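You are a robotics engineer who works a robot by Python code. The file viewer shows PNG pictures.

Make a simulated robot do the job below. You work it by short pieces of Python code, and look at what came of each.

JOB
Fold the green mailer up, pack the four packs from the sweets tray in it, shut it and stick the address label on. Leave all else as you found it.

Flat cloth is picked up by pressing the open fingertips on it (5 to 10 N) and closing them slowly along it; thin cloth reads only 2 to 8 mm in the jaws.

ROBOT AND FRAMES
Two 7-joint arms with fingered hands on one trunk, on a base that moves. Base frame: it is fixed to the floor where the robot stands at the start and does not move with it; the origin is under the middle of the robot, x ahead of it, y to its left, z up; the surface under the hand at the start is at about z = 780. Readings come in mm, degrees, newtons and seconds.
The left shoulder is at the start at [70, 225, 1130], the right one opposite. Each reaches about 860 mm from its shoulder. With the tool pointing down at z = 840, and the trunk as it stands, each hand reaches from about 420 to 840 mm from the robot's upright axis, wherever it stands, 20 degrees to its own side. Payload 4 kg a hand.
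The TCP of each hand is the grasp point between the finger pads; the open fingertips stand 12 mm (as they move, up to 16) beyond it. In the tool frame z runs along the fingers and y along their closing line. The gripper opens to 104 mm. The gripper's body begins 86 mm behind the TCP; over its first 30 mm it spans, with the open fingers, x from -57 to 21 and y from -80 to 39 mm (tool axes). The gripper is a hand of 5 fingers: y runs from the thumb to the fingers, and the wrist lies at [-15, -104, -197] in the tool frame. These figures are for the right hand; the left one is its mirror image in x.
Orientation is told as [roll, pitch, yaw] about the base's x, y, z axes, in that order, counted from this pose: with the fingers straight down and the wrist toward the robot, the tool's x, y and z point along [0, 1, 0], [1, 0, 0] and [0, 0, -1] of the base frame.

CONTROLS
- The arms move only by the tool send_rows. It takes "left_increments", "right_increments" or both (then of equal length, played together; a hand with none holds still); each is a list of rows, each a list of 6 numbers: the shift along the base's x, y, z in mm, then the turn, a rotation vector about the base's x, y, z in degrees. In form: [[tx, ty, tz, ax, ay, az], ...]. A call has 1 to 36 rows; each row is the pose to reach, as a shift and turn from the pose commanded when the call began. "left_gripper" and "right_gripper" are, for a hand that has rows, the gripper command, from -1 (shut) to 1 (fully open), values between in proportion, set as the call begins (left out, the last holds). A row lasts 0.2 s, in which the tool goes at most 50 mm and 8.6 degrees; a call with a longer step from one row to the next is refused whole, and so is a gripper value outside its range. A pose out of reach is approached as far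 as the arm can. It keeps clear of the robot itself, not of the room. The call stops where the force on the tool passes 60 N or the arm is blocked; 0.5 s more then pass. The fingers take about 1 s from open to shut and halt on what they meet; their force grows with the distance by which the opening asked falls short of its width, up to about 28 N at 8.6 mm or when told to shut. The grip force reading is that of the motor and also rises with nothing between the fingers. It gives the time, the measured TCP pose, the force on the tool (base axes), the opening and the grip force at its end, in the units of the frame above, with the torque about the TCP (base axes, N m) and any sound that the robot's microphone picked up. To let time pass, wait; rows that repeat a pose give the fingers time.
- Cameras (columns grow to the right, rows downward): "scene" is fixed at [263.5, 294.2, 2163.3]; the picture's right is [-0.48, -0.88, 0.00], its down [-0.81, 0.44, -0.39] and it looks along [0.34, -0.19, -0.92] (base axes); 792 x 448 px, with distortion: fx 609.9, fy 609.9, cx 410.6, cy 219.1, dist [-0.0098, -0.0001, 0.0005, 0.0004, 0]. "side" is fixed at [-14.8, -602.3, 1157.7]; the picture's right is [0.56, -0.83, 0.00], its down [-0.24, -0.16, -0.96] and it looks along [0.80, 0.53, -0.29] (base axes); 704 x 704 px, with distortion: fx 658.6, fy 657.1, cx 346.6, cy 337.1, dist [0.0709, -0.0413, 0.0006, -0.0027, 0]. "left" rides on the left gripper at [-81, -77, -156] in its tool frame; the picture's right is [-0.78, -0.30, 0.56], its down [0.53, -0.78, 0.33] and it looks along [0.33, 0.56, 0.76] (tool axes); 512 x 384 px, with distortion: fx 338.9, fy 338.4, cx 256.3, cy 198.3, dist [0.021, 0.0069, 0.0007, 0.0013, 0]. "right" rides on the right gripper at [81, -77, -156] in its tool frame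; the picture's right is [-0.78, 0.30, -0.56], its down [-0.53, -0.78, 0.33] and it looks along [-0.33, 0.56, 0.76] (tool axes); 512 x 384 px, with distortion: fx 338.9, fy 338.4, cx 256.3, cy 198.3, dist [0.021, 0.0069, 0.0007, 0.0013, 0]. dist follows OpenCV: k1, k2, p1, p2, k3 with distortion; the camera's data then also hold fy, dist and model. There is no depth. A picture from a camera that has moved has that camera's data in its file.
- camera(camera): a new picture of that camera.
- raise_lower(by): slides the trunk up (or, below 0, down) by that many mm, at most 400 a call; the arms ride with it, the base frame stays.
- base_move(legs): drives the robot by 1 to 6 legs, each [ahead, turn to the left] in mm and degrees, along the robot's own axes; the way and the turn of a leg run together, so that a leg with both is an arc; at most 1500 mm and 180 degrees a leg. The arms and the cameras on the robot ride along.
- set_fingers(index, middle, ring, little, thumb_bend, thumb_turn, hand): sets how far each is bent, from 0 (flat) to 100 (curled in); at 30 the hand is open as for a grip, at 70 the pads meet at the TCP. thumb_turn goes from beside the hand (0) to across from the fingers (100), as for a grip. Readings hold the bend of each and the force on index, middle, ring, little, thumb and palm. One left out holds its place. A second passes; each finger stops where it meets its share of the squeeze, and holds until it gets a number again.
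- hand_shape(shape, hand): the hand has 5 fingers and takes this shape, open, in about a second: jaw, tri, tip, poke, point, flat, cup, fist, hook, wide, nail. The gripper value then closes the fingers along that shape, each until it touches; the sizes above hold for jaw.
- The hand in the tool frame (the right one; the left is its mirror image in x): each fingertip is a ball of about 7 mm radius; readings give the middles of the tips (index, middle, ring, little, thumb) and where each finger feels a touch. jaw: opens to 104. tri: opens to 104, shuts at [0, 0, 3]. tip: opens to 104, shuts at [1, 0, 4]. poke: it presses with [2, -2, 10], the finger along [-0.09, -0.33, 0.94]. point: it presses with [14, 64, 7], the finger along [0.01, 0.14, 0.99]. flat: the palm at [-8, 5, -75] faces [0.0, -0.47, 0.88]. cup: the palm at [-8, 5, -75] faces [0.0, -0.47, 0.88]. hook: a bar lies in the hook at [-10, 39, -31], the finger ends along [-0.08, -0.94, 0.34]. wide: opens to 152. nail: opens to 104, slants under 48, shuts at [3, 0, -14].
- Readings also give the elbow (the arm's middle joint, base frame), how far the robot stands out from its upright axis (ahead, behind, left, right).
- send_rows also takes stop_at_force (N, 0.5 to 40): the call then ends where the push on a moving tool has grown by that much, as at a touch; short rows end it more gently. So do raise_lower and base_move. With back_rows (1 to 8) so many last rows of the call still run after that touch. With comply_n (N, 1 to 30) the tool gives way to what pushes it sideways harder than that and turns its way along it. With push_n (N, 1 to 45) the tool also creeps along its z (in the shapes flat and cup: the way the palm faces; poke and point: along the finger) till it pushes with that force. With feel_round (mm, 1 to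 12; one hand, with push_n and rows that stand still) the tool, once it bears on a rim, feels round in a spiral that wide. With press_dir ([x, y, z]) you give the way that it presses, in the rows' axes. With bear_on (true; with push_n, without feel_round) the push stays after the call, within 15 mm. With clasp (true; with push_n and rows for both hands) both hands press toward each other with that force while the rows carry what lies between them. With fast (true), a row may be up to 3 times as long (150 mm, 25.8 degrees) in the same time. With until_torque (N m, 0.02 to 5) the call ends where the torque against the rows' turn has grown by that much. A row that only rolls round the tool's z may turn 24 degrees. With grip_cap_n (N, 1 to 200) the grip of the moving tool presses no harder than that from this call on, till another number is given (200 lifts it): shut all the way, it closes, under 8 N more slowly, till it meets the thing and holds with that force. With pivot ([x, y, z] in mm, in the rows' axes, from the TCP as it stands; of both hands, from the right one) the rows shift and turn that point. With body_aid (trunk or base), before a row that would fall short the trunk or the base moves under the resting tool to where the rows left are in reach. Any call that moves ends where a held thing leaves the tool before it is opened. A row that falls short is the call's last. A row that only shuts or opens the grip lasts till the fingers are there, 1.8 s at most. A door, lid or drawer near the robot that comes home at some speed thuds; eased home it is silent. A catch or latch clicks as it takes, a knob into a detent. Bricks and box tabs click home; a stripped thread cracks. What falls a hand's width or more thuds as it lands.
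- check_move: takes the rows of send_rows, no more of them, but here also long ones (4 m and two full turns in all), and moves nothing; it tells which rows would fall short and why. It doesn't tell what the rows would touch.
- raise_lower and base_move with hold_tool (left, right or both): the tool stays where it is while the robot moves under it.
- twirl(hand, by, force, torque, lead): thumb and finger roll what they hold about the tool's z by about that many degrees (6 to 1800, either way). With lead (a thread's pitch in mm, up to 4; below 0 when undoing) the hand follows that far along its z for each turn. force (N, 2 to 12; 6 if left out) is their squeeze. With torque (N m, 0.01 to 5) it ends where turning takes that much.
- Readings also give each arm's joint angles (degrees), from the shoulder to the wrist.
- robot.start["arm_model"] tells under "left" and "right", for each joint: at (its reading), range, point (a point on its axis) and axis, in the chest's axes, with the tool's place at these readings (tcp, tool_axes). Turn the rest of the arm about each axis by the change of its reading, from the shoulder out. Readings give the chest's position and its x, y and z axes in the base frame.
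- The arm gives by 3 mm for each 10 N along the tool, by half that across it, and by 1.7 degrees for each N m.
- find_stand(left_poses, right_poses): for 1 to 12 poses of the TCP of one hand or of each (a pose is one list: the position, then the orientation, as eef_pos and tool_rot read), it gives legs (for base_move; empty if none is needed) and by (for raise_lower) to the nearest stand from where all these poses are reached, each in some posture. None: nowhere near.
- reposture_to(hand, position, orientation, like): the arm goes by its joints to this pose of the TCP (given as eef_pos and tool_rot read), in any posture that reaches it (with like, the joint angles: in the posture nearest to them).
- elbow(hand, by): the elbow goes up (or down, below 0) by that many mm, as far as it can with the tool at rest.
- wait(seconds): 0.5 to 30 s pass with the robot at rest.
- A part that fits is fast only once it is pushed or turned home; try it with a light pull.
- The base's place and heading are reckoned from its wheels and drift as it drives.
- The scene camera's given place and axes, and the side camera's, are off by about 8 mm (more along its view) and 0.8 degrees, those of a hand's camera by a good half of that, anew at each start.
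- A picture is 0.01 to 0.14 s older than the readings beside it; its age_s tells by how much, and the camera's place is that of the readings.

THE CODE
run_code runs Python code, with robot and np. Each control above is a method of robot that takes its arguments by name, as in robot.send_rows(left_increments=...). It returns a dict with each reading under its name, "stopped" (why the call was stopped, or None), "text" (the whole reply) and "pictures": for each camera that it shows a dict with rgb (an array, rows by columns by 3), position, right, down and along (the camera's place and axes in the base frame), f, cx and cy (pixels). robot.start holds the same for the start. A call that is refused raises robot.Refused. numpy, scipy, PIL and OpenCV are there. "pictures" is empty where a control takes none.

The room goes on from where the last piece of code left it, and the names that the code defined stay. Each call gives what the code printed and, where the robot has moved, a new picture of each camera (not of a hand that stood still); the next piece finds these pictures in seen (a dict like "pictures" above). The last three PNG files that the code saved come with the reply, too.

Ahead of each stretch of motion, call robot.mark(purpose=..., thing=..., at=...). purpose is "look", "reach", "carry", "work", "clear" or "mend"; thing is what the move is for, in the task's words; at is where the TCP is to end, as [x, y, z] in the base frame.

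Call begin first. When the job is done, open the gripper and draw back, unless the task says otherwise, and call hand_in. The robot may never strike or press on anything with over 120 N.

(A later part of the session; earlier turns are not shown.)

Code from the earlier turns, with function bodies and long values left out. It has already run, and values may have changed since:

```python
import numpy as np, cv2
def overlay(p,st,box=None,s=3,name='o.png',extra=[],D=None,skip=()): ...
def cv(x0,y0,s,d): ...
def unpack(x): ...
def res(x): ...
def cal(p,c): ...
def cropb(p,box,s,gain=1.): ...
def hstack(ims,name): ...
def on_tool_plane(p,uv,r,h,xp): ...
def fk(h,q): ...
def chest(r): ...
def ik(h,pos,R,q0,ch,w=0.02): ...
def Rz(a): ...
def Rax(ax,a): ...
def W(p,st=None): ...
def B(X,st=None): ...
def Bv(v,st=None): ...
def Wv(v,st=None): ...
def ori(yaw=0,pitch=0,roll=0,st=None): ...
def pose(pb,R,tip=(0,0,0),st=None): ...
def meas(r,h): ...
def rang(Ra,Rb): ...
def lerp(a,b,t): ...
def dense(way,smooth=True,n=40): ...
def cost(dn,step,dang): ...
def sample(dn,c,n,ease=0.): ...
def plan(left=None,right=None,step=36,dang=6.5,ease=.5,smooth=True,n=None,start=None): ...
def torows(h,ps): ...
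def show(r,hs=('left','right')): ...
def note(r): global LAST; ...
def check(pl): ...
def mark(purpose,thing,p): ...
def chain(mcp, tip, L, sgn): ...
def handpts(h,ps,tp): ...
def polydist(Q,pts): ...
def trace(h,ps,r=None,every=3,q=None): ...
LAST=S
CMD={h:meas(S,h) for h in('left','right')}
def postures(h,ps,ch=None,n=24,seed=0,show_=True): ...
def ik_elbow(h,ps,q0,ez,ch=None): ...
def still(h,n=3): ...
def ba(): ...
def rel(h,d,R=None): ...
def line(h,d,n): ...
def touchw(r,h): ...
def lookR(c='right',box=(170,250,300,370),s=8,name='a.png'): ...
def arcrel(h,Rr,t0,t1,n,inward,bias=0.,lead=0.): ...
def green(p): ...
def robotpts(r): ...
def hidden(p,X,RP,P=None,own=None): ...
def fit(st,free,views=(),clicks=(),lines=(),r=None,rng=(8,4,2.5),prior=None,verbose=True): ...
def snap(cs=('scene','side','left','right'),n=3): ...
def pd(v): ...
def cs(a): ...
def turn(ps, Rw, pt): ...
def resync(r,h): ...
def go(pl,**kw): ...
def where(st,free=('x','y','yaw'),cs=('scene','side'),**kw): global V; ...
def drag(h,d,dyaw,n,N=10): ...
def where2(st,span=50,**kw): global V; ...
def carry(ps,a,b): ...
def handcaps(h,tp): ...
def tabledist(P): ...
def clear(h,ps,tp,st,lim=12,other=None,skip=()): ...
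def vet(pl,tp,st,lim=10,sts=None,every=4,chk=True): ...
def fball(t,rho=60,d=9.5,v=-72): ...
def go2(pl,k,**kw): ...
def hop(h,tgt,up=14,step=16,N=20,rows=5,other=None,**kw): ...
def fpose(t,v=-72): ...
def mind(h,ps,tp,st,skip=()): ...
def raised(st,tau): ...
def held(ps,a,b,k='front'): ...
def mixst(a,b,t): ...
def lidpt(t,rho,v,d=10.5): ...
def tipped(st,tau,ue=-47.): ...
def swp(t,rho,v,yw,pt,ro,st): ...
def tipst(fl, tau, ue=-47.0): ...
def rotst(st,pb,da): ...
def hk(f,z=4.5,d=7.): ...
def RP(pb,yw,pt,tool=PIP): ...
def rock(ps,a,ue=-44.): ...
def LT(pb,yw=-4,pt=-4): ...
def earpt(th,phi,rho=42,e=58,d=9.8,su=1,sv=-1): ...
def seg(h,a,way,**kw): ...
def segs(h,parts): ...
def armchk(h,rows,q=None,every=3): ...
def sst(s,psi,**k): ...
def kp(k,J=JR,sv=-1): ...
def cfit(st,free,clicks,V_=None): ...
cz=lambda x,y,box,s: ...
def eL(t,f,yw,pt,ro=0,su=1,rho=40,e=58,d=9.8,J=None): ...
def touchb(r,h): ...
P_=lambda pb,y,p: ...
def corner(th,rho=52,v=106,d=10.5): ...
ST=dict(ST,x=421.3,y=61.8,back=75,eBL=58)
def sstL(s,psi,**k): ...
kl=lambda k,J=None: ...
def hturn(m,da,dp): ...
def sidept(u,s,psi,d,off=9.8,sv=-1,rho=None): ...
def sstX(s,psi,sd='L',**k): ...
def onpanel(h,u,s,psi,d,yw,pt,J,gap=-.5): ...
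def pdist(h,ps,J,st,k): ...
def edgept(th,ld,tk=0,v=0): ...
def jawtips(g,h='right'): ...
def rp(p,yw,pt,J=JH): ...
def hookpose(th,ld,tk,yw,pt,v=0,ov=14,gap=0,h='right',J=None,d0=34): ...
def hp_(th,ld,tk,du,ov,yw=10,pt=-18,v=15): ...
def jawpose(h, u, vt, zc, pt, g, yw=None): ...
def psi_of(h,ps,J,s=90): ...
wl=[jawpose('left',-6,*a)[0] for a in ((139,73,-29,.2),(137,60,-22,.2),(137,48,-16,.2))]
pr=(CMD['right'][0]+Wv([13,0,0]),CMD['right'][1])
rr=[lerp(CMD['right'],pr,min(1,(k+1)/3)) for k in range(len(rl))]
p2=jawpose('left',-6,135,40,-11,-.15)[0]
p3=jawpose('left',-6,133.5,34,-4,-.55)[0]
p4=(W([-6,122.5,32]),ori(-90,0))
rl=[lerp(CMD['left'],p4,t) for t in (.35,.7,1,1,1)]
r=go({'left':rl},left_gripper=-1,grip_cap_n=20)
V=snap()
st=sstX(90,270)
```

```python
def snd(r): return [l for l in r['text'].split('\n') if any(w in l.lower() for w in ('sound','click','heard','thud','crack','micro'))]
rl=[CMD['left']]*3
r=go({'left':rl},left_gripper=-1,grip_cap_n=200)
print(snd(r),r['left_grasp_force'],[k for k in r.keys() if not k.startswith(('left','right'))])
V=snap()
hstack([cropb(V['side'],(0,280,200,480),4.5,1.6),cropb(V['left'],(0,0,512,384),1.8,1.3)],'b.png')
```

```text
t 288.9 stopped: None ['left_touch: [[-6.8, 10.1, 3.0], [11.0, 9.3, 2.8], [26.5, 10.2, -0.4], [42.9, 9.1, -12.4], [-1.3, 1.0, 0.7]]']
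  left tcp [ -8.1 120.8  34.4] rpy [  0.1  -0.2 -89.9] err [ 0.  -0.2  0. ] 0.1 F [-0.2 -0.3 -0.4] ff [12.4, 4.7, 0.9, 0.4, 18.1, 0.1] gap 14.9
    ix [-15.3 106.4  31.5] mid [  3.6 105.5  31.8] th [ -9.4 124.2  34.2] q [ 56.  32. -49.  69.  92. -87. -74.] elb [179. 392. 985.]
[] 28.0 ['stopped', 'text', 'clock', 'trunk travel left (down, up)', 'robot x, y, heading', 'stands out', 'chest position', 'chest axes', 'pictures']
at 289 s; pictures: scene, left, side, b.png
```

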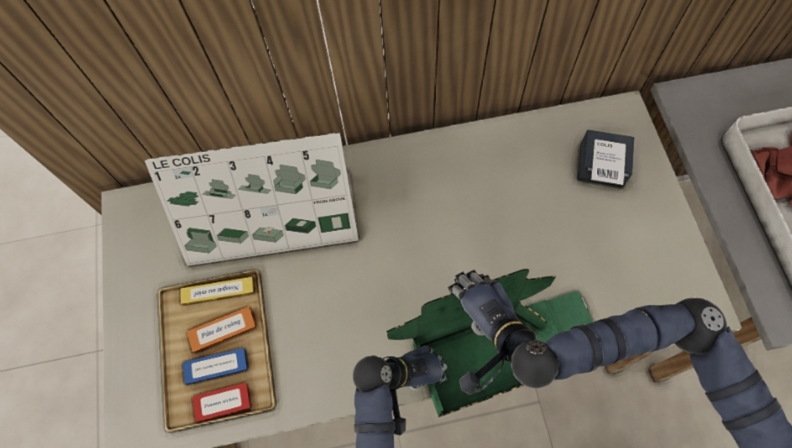

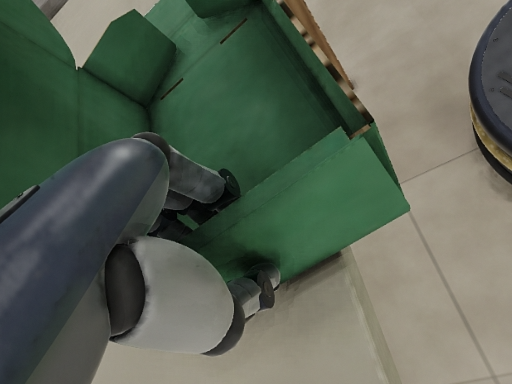

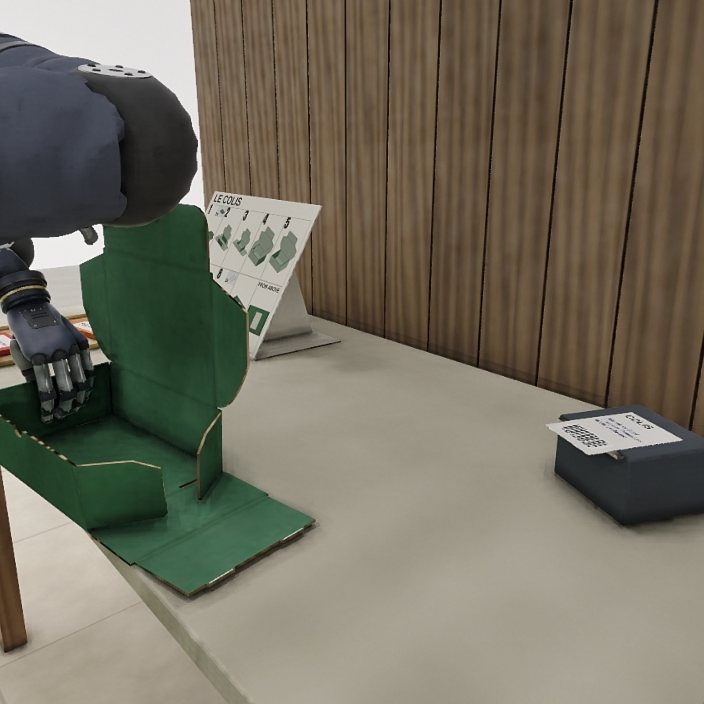

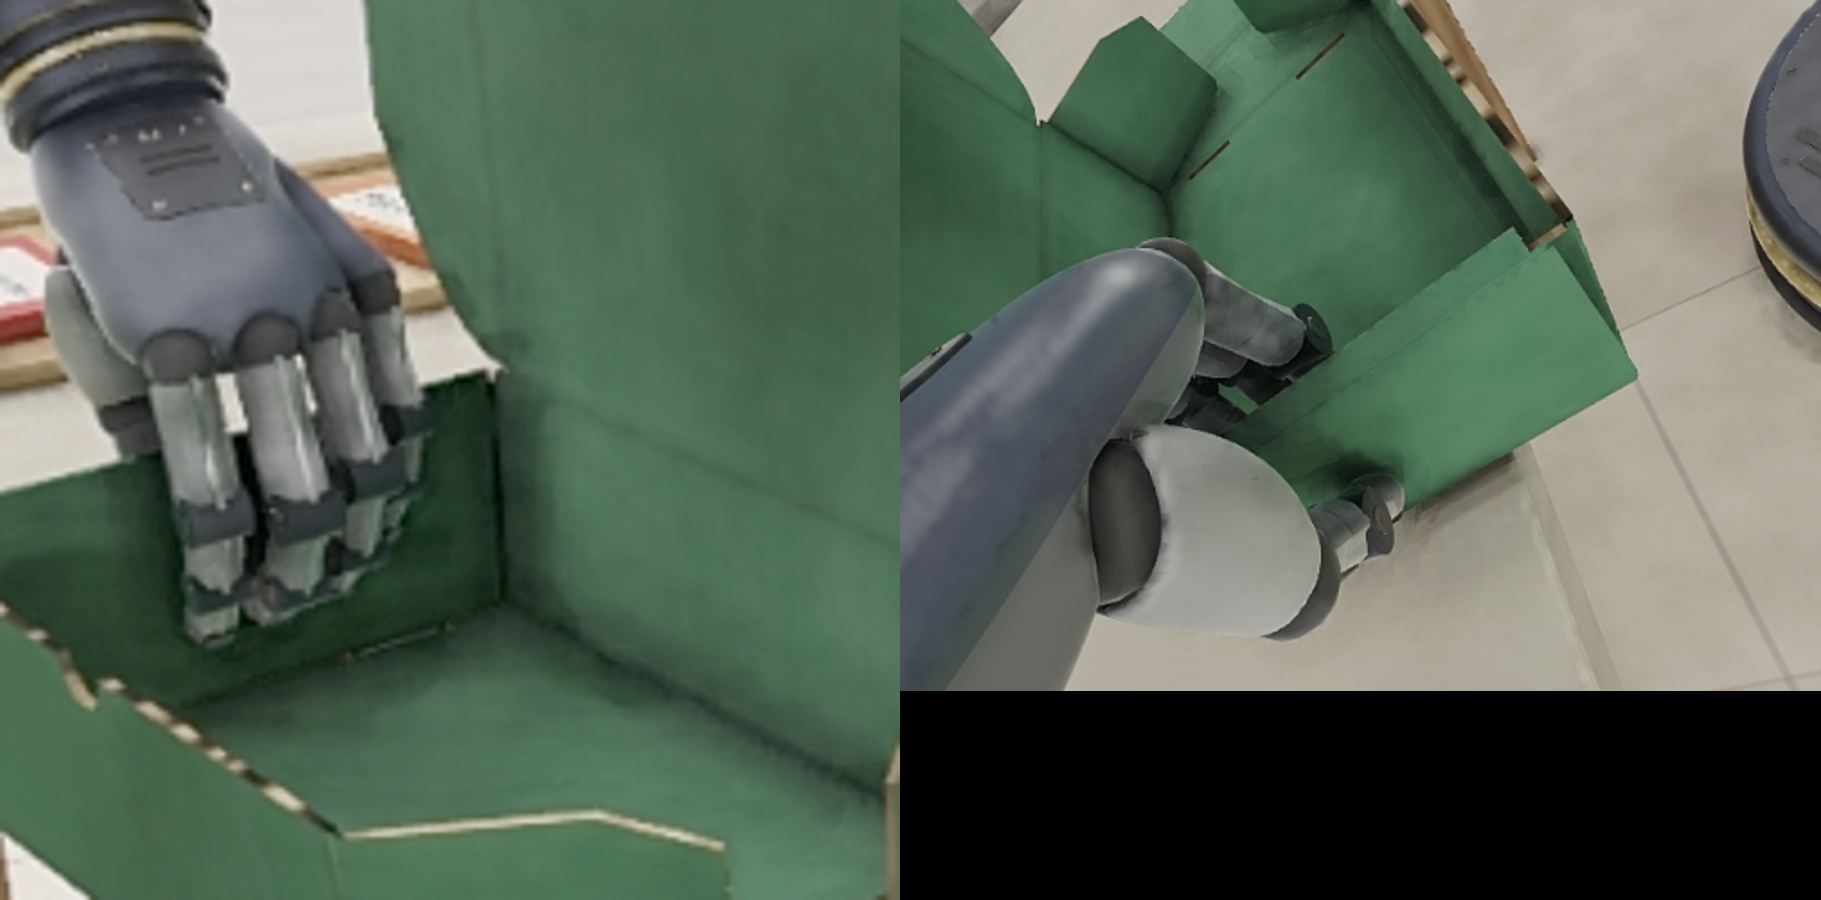

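```python
print(r['text'][:300]);print(r['text'][-250:])
V=snap(n=6)
st=sstX(93,273)
o=fit(st,('x','y','yaw','back','lid','front','sL'),[V['scene'],V['side'],V['left']],rng=(10,5,2.5))
o=o if isinstance(o,dict) else o[0]
hstack([cropb(V['side'],(40,385,130,445),10,2.0),overlay(V['left'],o,(200,50,460,330),3.4,None)],'a.png')
hstack([cropb(V['scene'],(410,350,480,430),11,1.8),cropb(V['left'],(300,90,430,230),6.5,1.5)],'b.png')
```

```text
clock: 288.9
left_eef_pos: [435.5, 178.8, 817.4]
left_tool_rot: [0.1, -0.2, -98.9]
left_contact_force: [-0.3, -0.3, -0.4]
left_mean force: [-0.18, 0.01, 0.1]
left_torque: [-0.02, 0.01, 0.01]
left_finger_gap: 14.9
left_grasp_force: 28.0
left_shape: jaw
left_bend: [65.0, 65.0, 64.0, 66.0, 67.0, 100.0]
runk travel left (down, up): [-627.0, 313.0]
robot x, y, heading: [-137.0, -0.7, -0.2]
stands out: [682.0, 270.0, 469.0, 309.0]
chest position: [-138.7, 0.2, 1129.6]
chest axes: [[1.0, 0.0002, -0.0002], [-0.0002, 1.0, -0.0001], [0.0002, 0.0001, 1.0]]
fit n 310 med 1.02 {'x': (423.7, 0.2), 'y': (49.9, 0.2), 'yaw': (-8.8, 0.1), 'back': (91.4, 0.3), 'lid': (-2.7, 0.4), 'front': (84.1, 0.2), 'sL': (90.6, 0.3)}
at 289 s; pictures: a.png, b.png
```

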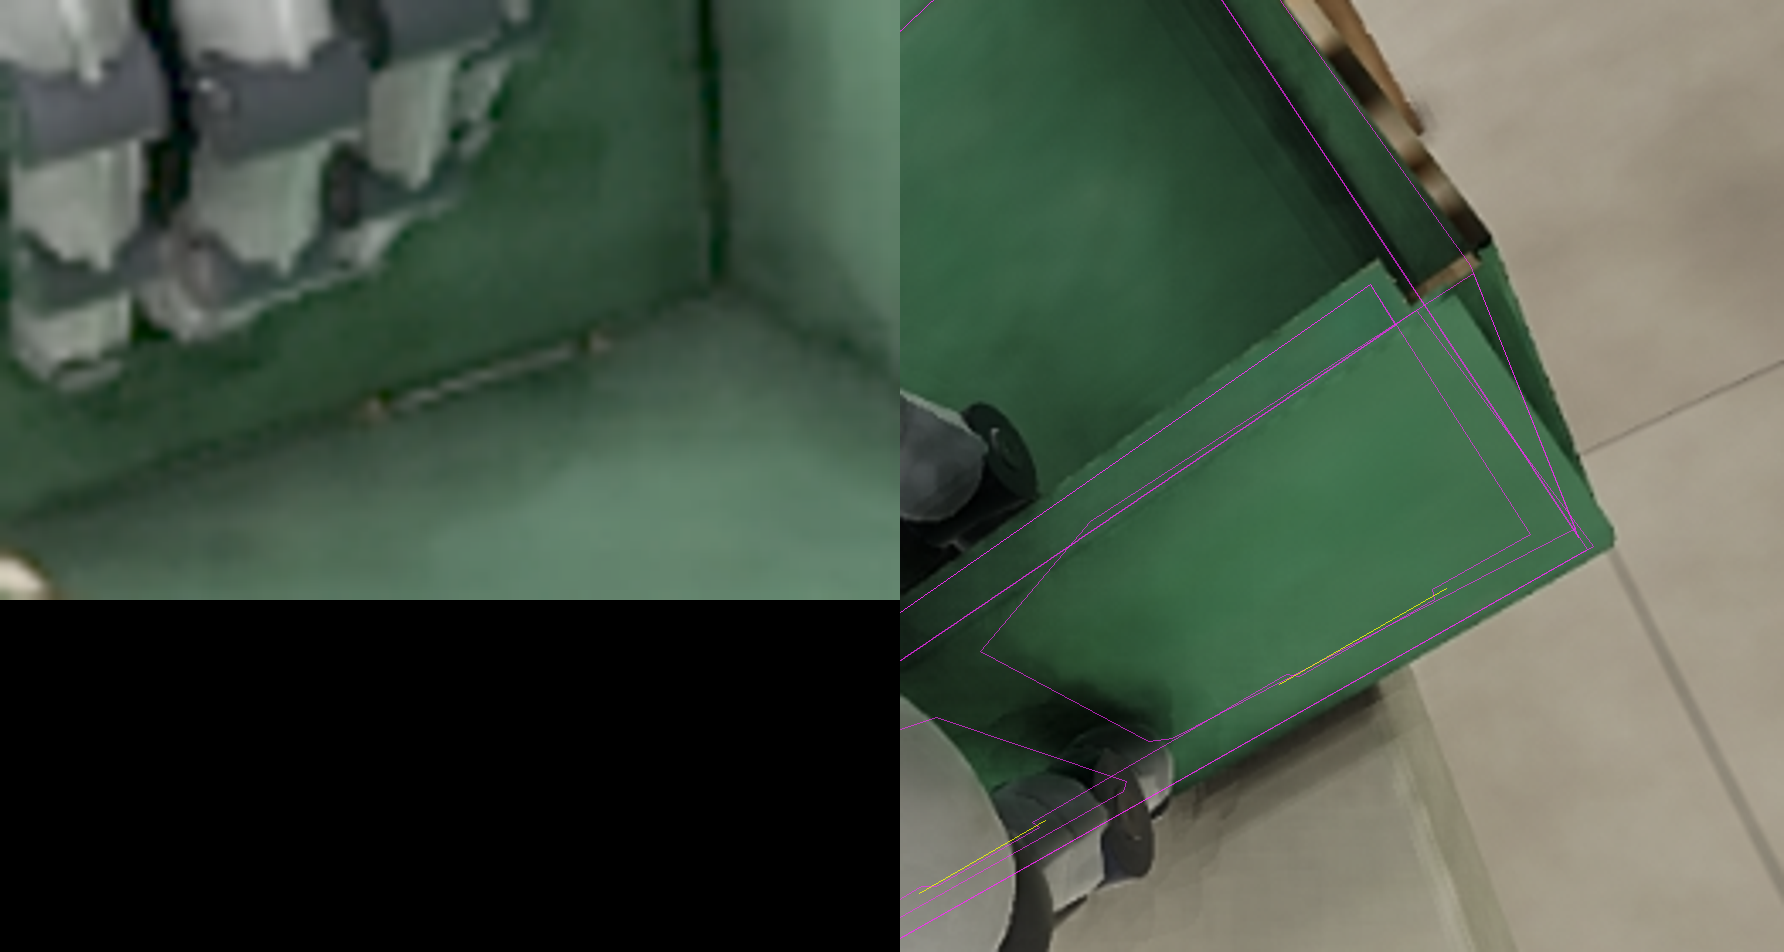

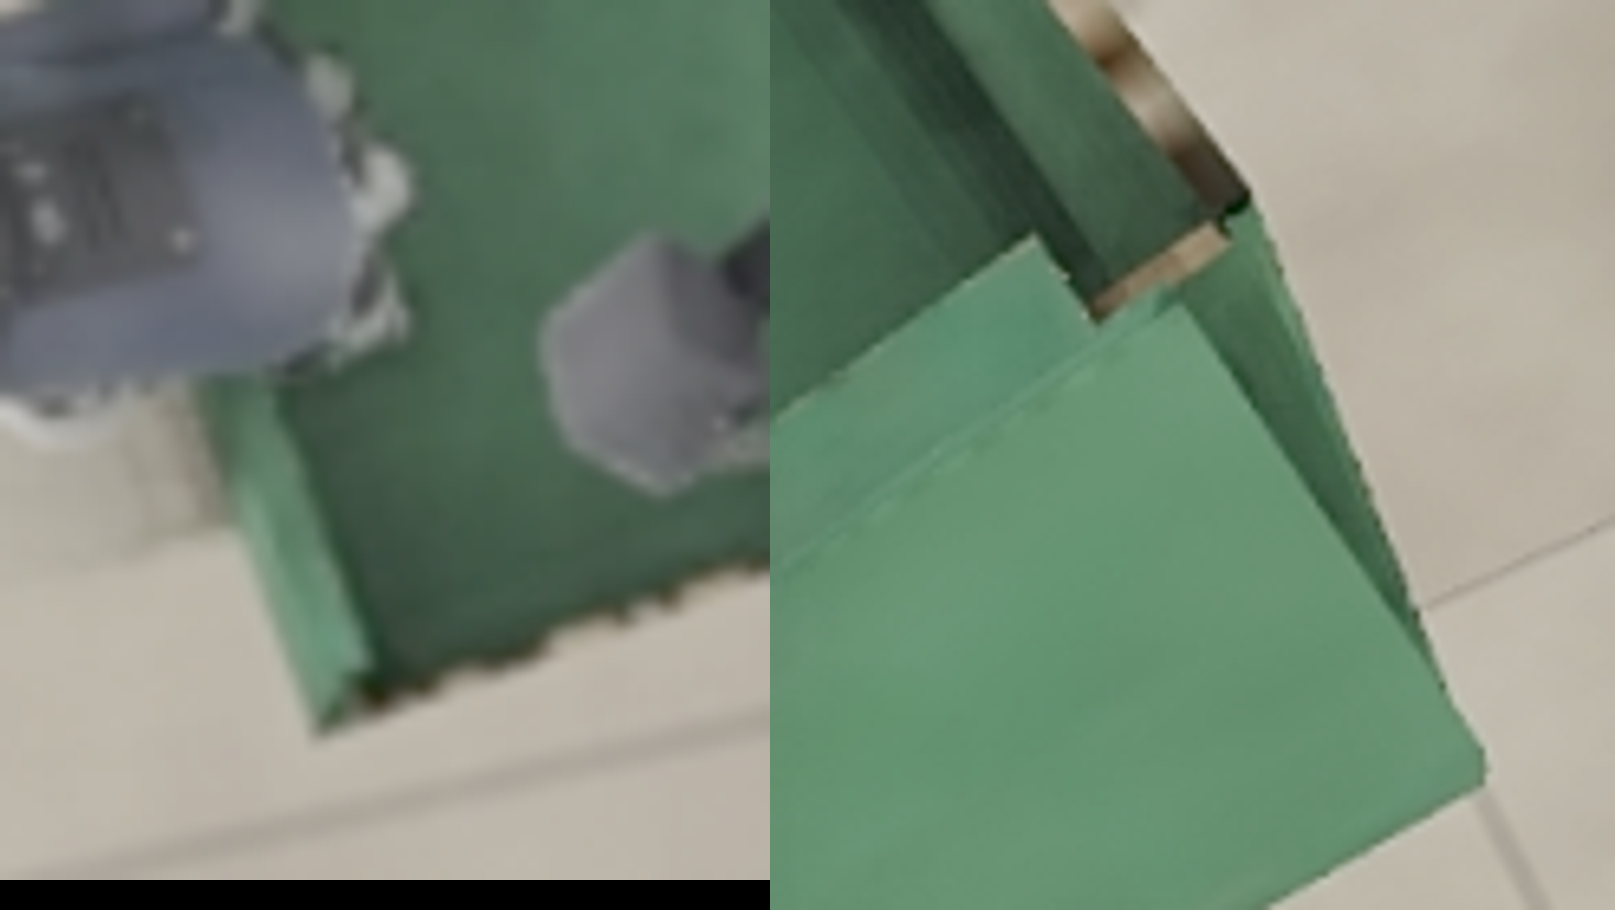

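```python
ST.update(x=423.5,y=50,yaw=-8.8,back=90,lid=-2,front=84,sL=91,tL=90,iL=90,eFL=90,eBL=90)
mark('work','green mailer: press left wall down, tabs into slots',CMD['left'][0]-[0,0,4])
r=go({'left':[CMD['left']]*6},push_n=20)
print(snd(r))
V=snap()
hstack([cropb(V['side'],(40,385,130,445),10,2.0),cropb(V['left'],(0,0,512,384),1.8,1.3)],'a.png')
```

```text
t 290.4 stopped: None ['left_touch: [[-6.9, 9.4, 3.2], [11.1, 9.2, 1.5], [26.8, 9.5, -0.7], [42.4, 8.7, -13.7], [-1.3, 0.3, -0.6]]']
  left tcp [ -8.  129.   29.6] rpy [  0.8  -0.3 -90.4] err [0.2 0.7 6.2] 0.2 F [ 1.3  4.6 20.6] ff [14.6, 6.5, 1.8, 2.0, 28.7, 0.0] gap 13.4
    ix [-16.1 116.1  26.1] mid [  2.5 114.5  28.3] th [ -9.  134.   29.4] q [ 56.  32. -49.  68.  92. -87. -75.] elb [177. 387. 980.]
[]
at 290 s; pictures: scene, left, side, a.png
```

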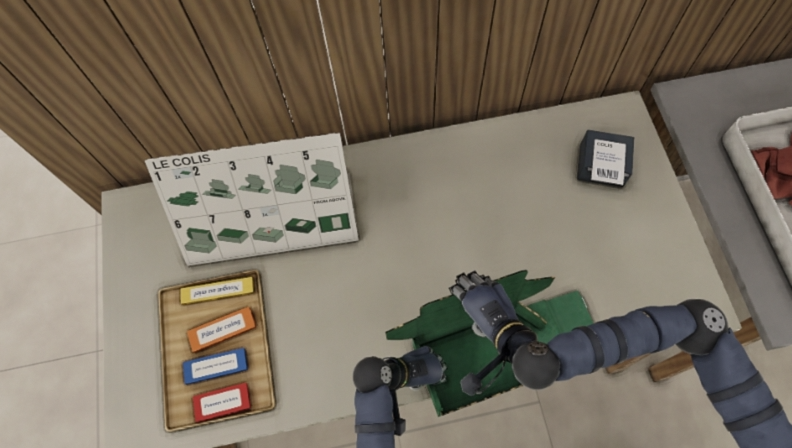

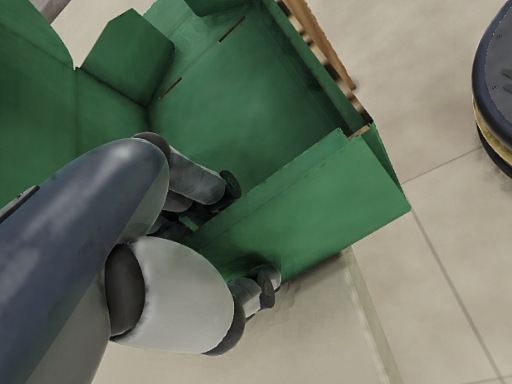

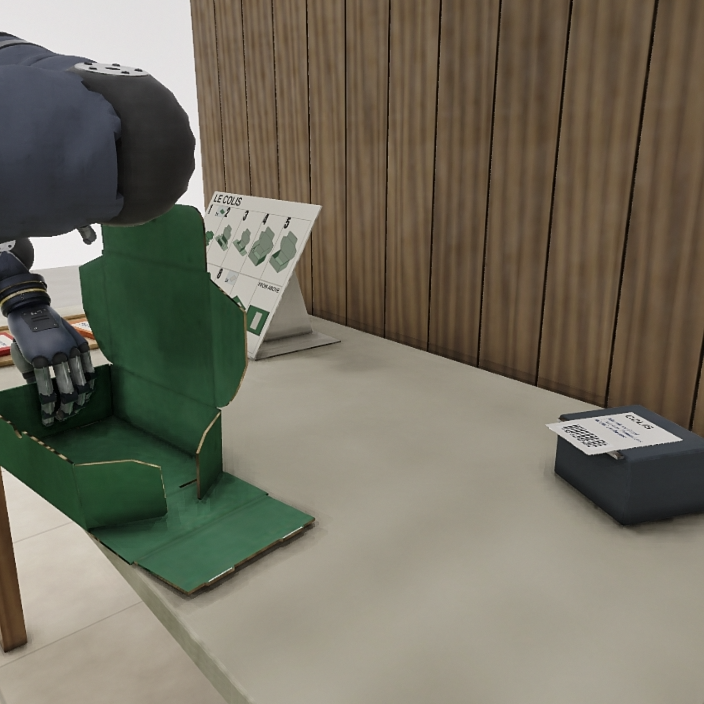

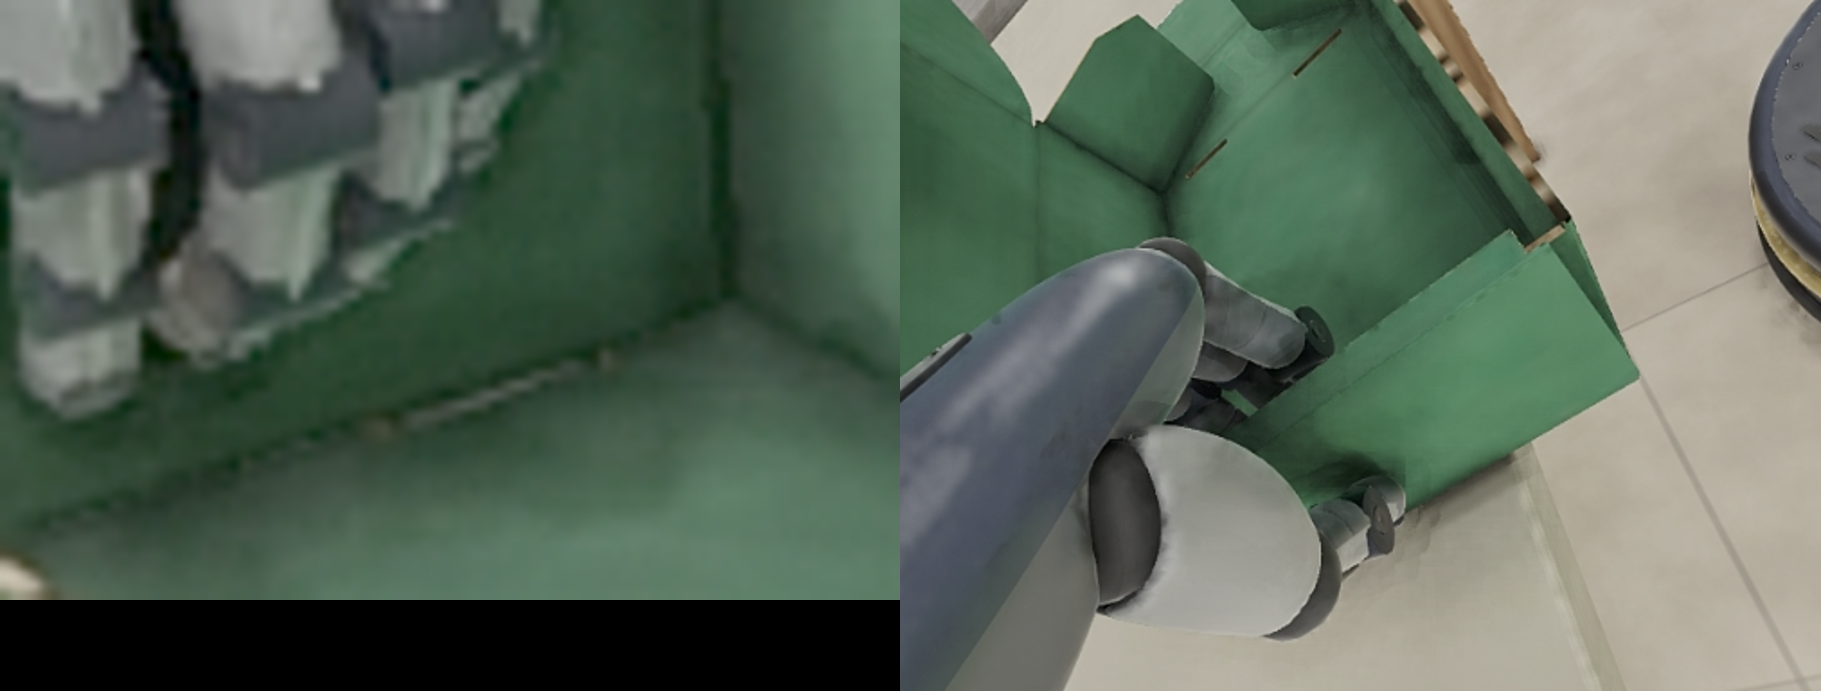

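```python
R0=ori(-90,0)
way=[(W([-8,125.5,45]),R0),(W([-8,125.5,88]),R0),(W([-8,133,100]),R0),(W([-8,142,98]),R0)]
rl=seg('left',CMD['left'],way,step=22,dang=4)
mark('reach','green mailer: top of the left wall',way[-1][0])
r=go({'left':rl},left_gripper=-.4)
print(snd(r))
V=snap()
st=dict(ST)
o=fit(st,('x','y','yaw','back','lid','front','sL'),[V['scene'],V['side'],V['left']],rng=(6,4,2.5))
o=o if isinstance(o,dict) else o[0]
hstack([cropb(V['side'],(0,330,130,445),7,2.0),overlay(V['left'],o,None,1.8,None)],'a.png')
```

```text
t 291.9 stopped: None []
  left tcp [ -7.3 143.9  92.4] rpy [ -0.7   0.4 -90.2] err [ 0.7  1.9 -5.6] 99.0 F [ 0.1  0.4 -0.4] ff [0.1, 0.0, 0.1, 0.0, 0.1, 0.0] gap 30.7
    ix [-29.4 153.8  88.7] mid [-30.8 136.7  88.1] th [ 14.4 141.4  89.9] q [ 61.  34. -47.  70.  94. -94. -70.] elb [ 189.  397. 1005.]
  resynced left
[]
fit n 297 med 0.87 {'x': (423.6, 0.2), 'y': (51.1, 0.2), 'yaw': (-7.9, 0.1), 'back': (91.4, 0.4), 'lid': (-2.1, 0.5), 'front': (84.0, 0.2), 'sL': (90.3, 0.7)}
at 292 s; pictures: scene, left, side, a.png
```

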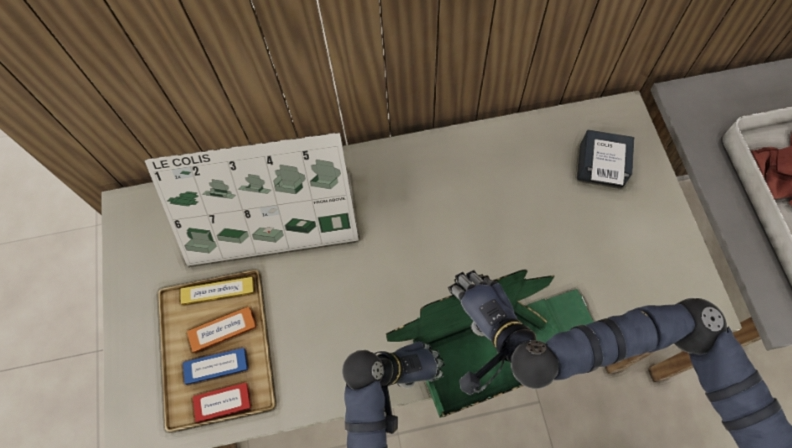

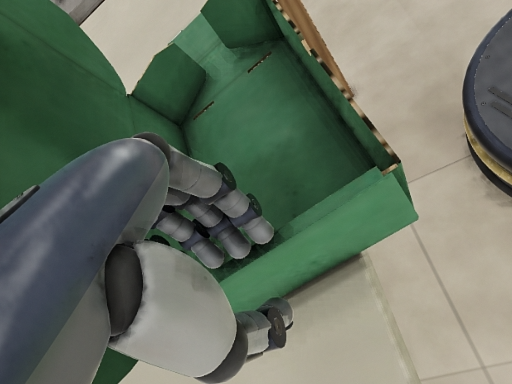

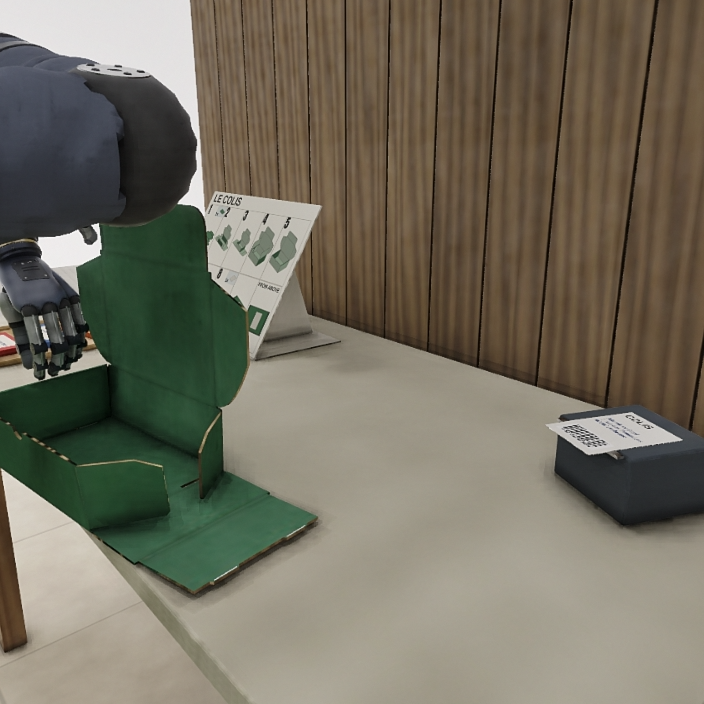

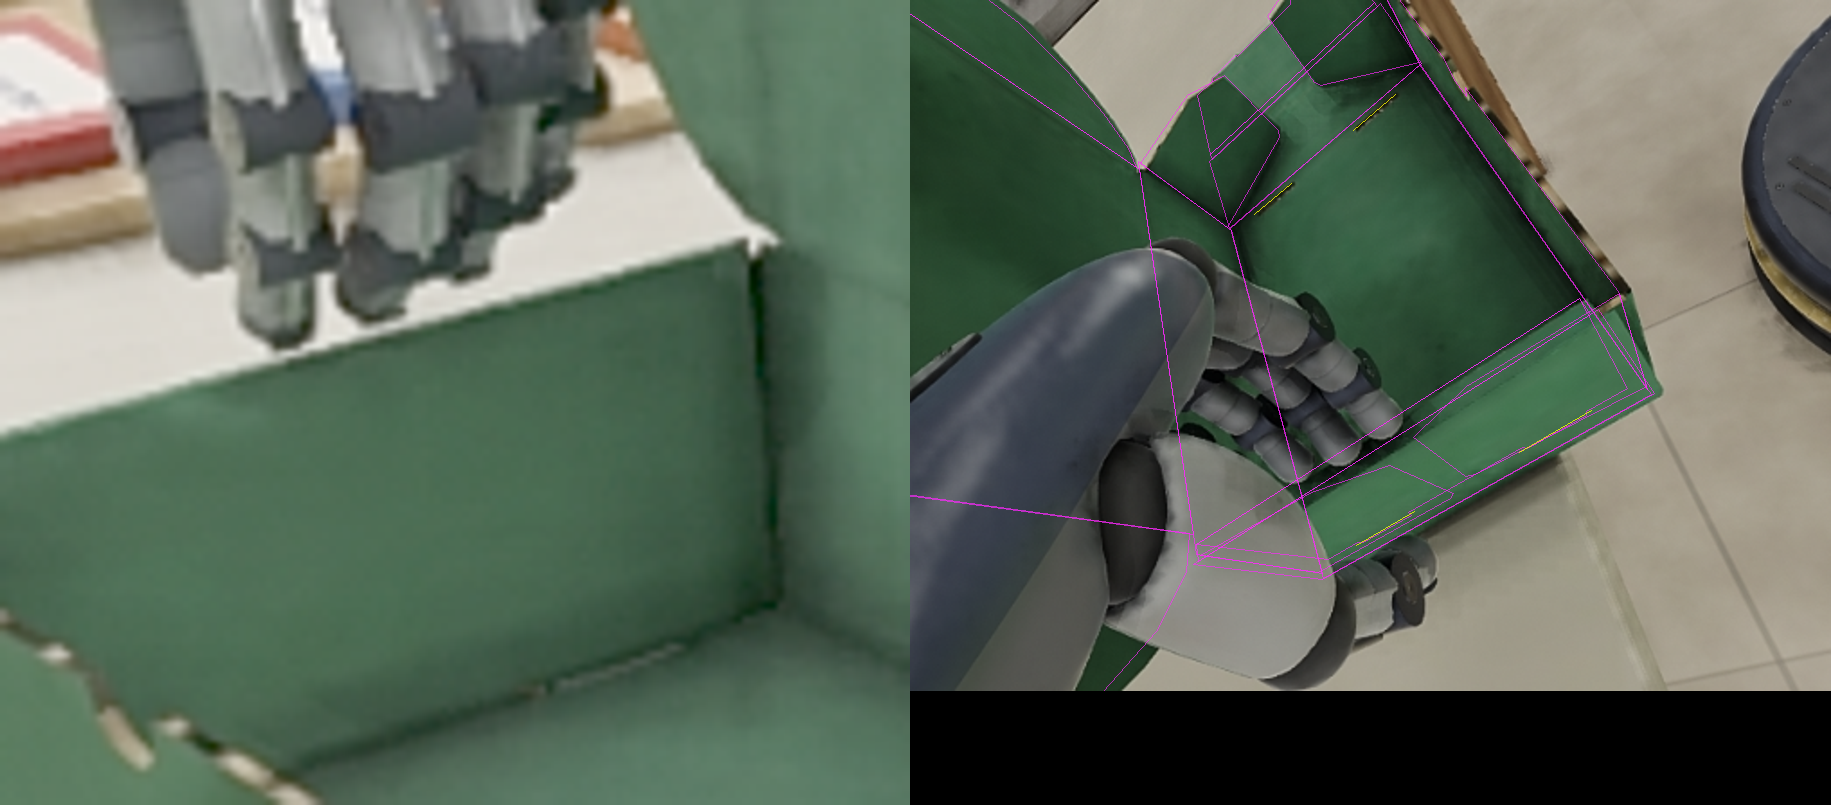

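```python
R0=np.array([[0,1,0],[1,0,0],[0,0,-1.]])
resync(LAST,'left')
ST.update(x=423.6,y=51.1,yaw=-7.9)
show(LAST)
print(CMD['left'][1].round(2),ori(-90,0).round(2))
V=snap(n=8)
hstack([cropb(V['side'],(50,400,120,440),16,2.2),cropb(V['scene'],(410,320,470,425),8,1.8)],'a.png')
```

```text
t 291.9 stopped: None []
  left tcp [ -5.  142.9  92.4] rpy [ -0.7   0.4 -91.1] err [0. 0. 0.] 0.0 F [ 0.1  0.4 -0.4] ff [0.1, 0.0, 0.1, 0.0, 0.1, 0.0] gap 30.7
    ix [-11.8 119.7  88.3] mid [  5.3 120.7  87.6] th [ -5.5 164.8  90.4] q [ 61.  34. -47.  70.  94. -94. -70.] elb [ 189.  397. 1005.]
  right tcp [ 61.1  26.8 283.5] rpy [ -0.1 -17.9   9.6] err [-0.8  1.7  0.8] 0.1 F [0.1 0.7 0.1] ff [0.1, 0.1, 0.0, 0.1, 0.0, 0.1] gap 63.7
    ix [ 97.5  39.5 291.5] mid [ 99.6  22.7 291.9] th [ 25.1  20.7 269.1] q [ 93.   7. -78.  87.  39. -89.  73.] elb [ 257. -244. 1151.]
[[ 0.99 -0.16 -0.01]
 [-0.16 -0.99  0.01]
 [-0.01 -0.01 -1.  ]] [[ 0.99 -0.14  0.  ]
 [-0.14 -0.99  0.  ]
 [ 0.    0.   -1.  ]]
at 292 s; pictures: a.png
```

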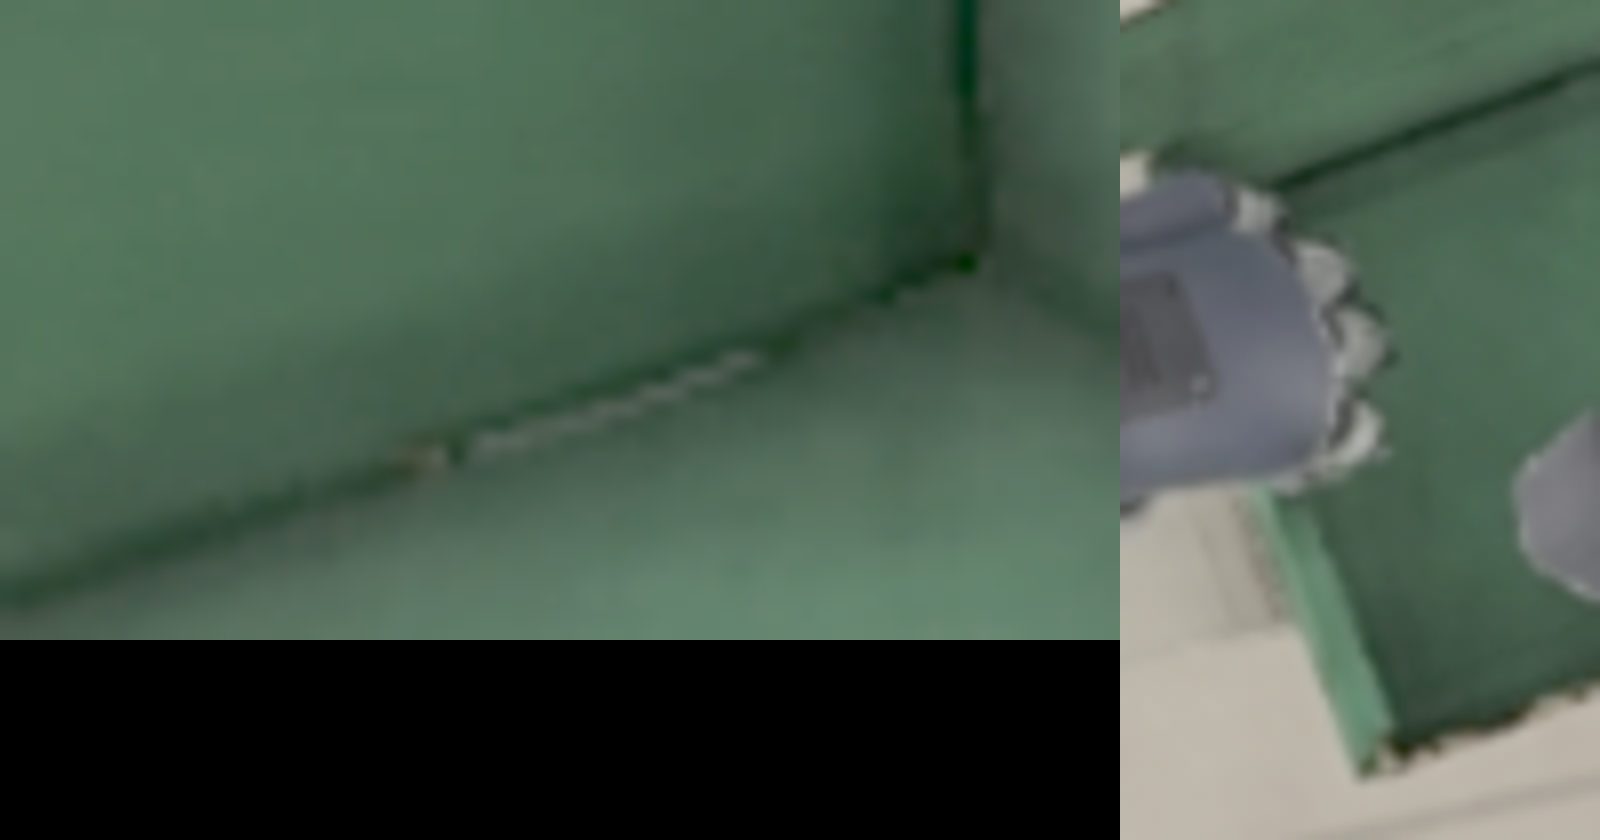

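```python
mark('work','green mailer: press left wall down, tabs into slots',CMD['left'][0]-[0,0,5])
r=go({'left':[CMD['left']]*7},push_n=25)
print(snd(r))
print([l for l in r['text'].split('\n') if not l.startswith(('left_','right_'))])
V=snap(n=5)
hstack([cropb(V['side'],(0,330,130,445),7,2.0),cropb(V['left'],(0,0,512,384),1.8,1.3)],'a.png')
hstack([cropb(V['side'],(50,400,120,440),16,2.2),cropb(V['scene'],(410,320,470,425),8,1.8)],'b.png')
```

```text
t 293.8 stopped: None ['left_touch: [[-9.7, 20.6, 11.9], -, -, -, -]', 'heard: click, click']
  left tcp [ -6.5 139.7  87.6] rpy [ -0.4  -1.  -90.9] err [0.2 0.  7.5] 1.0 F [ 1.2 -0.2 24.9] ff [25.1, 0.1, 0.1, 0.0, 0.0, 0.1] gap 28.7
    ix [-13.1 120.2  84.7] mid [  4.4 116.2  83.7] th [ -6.9 164.6  83.4] q [ 60.  33. -46.  69.  94. -93. -71.] elb [ 185.  394. 1005.]
['heard: click, click']
['clock: 293.8', "left joints allow a turn about the tool's z of: [100.0, -170.0]", 'trunk travel left (down, up): [-627.0, 313.0]', 'robot x, y, heading: [-137.0, -0.7, -0.2]', 'stands out: [680.0, 270.0, 472.0, 310.0]', 'chest position: [-142.1, -0.8, 1130.9]', 'chest axes: [[1.0, 0.0002, 0.0026], [-0.0002, 1.0, 0.0008], [-0.0026, -0.0008, 1.0]]', 'heard: click, click']
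at 294 s; pictures: scene, left, side, a.png, b.png
```

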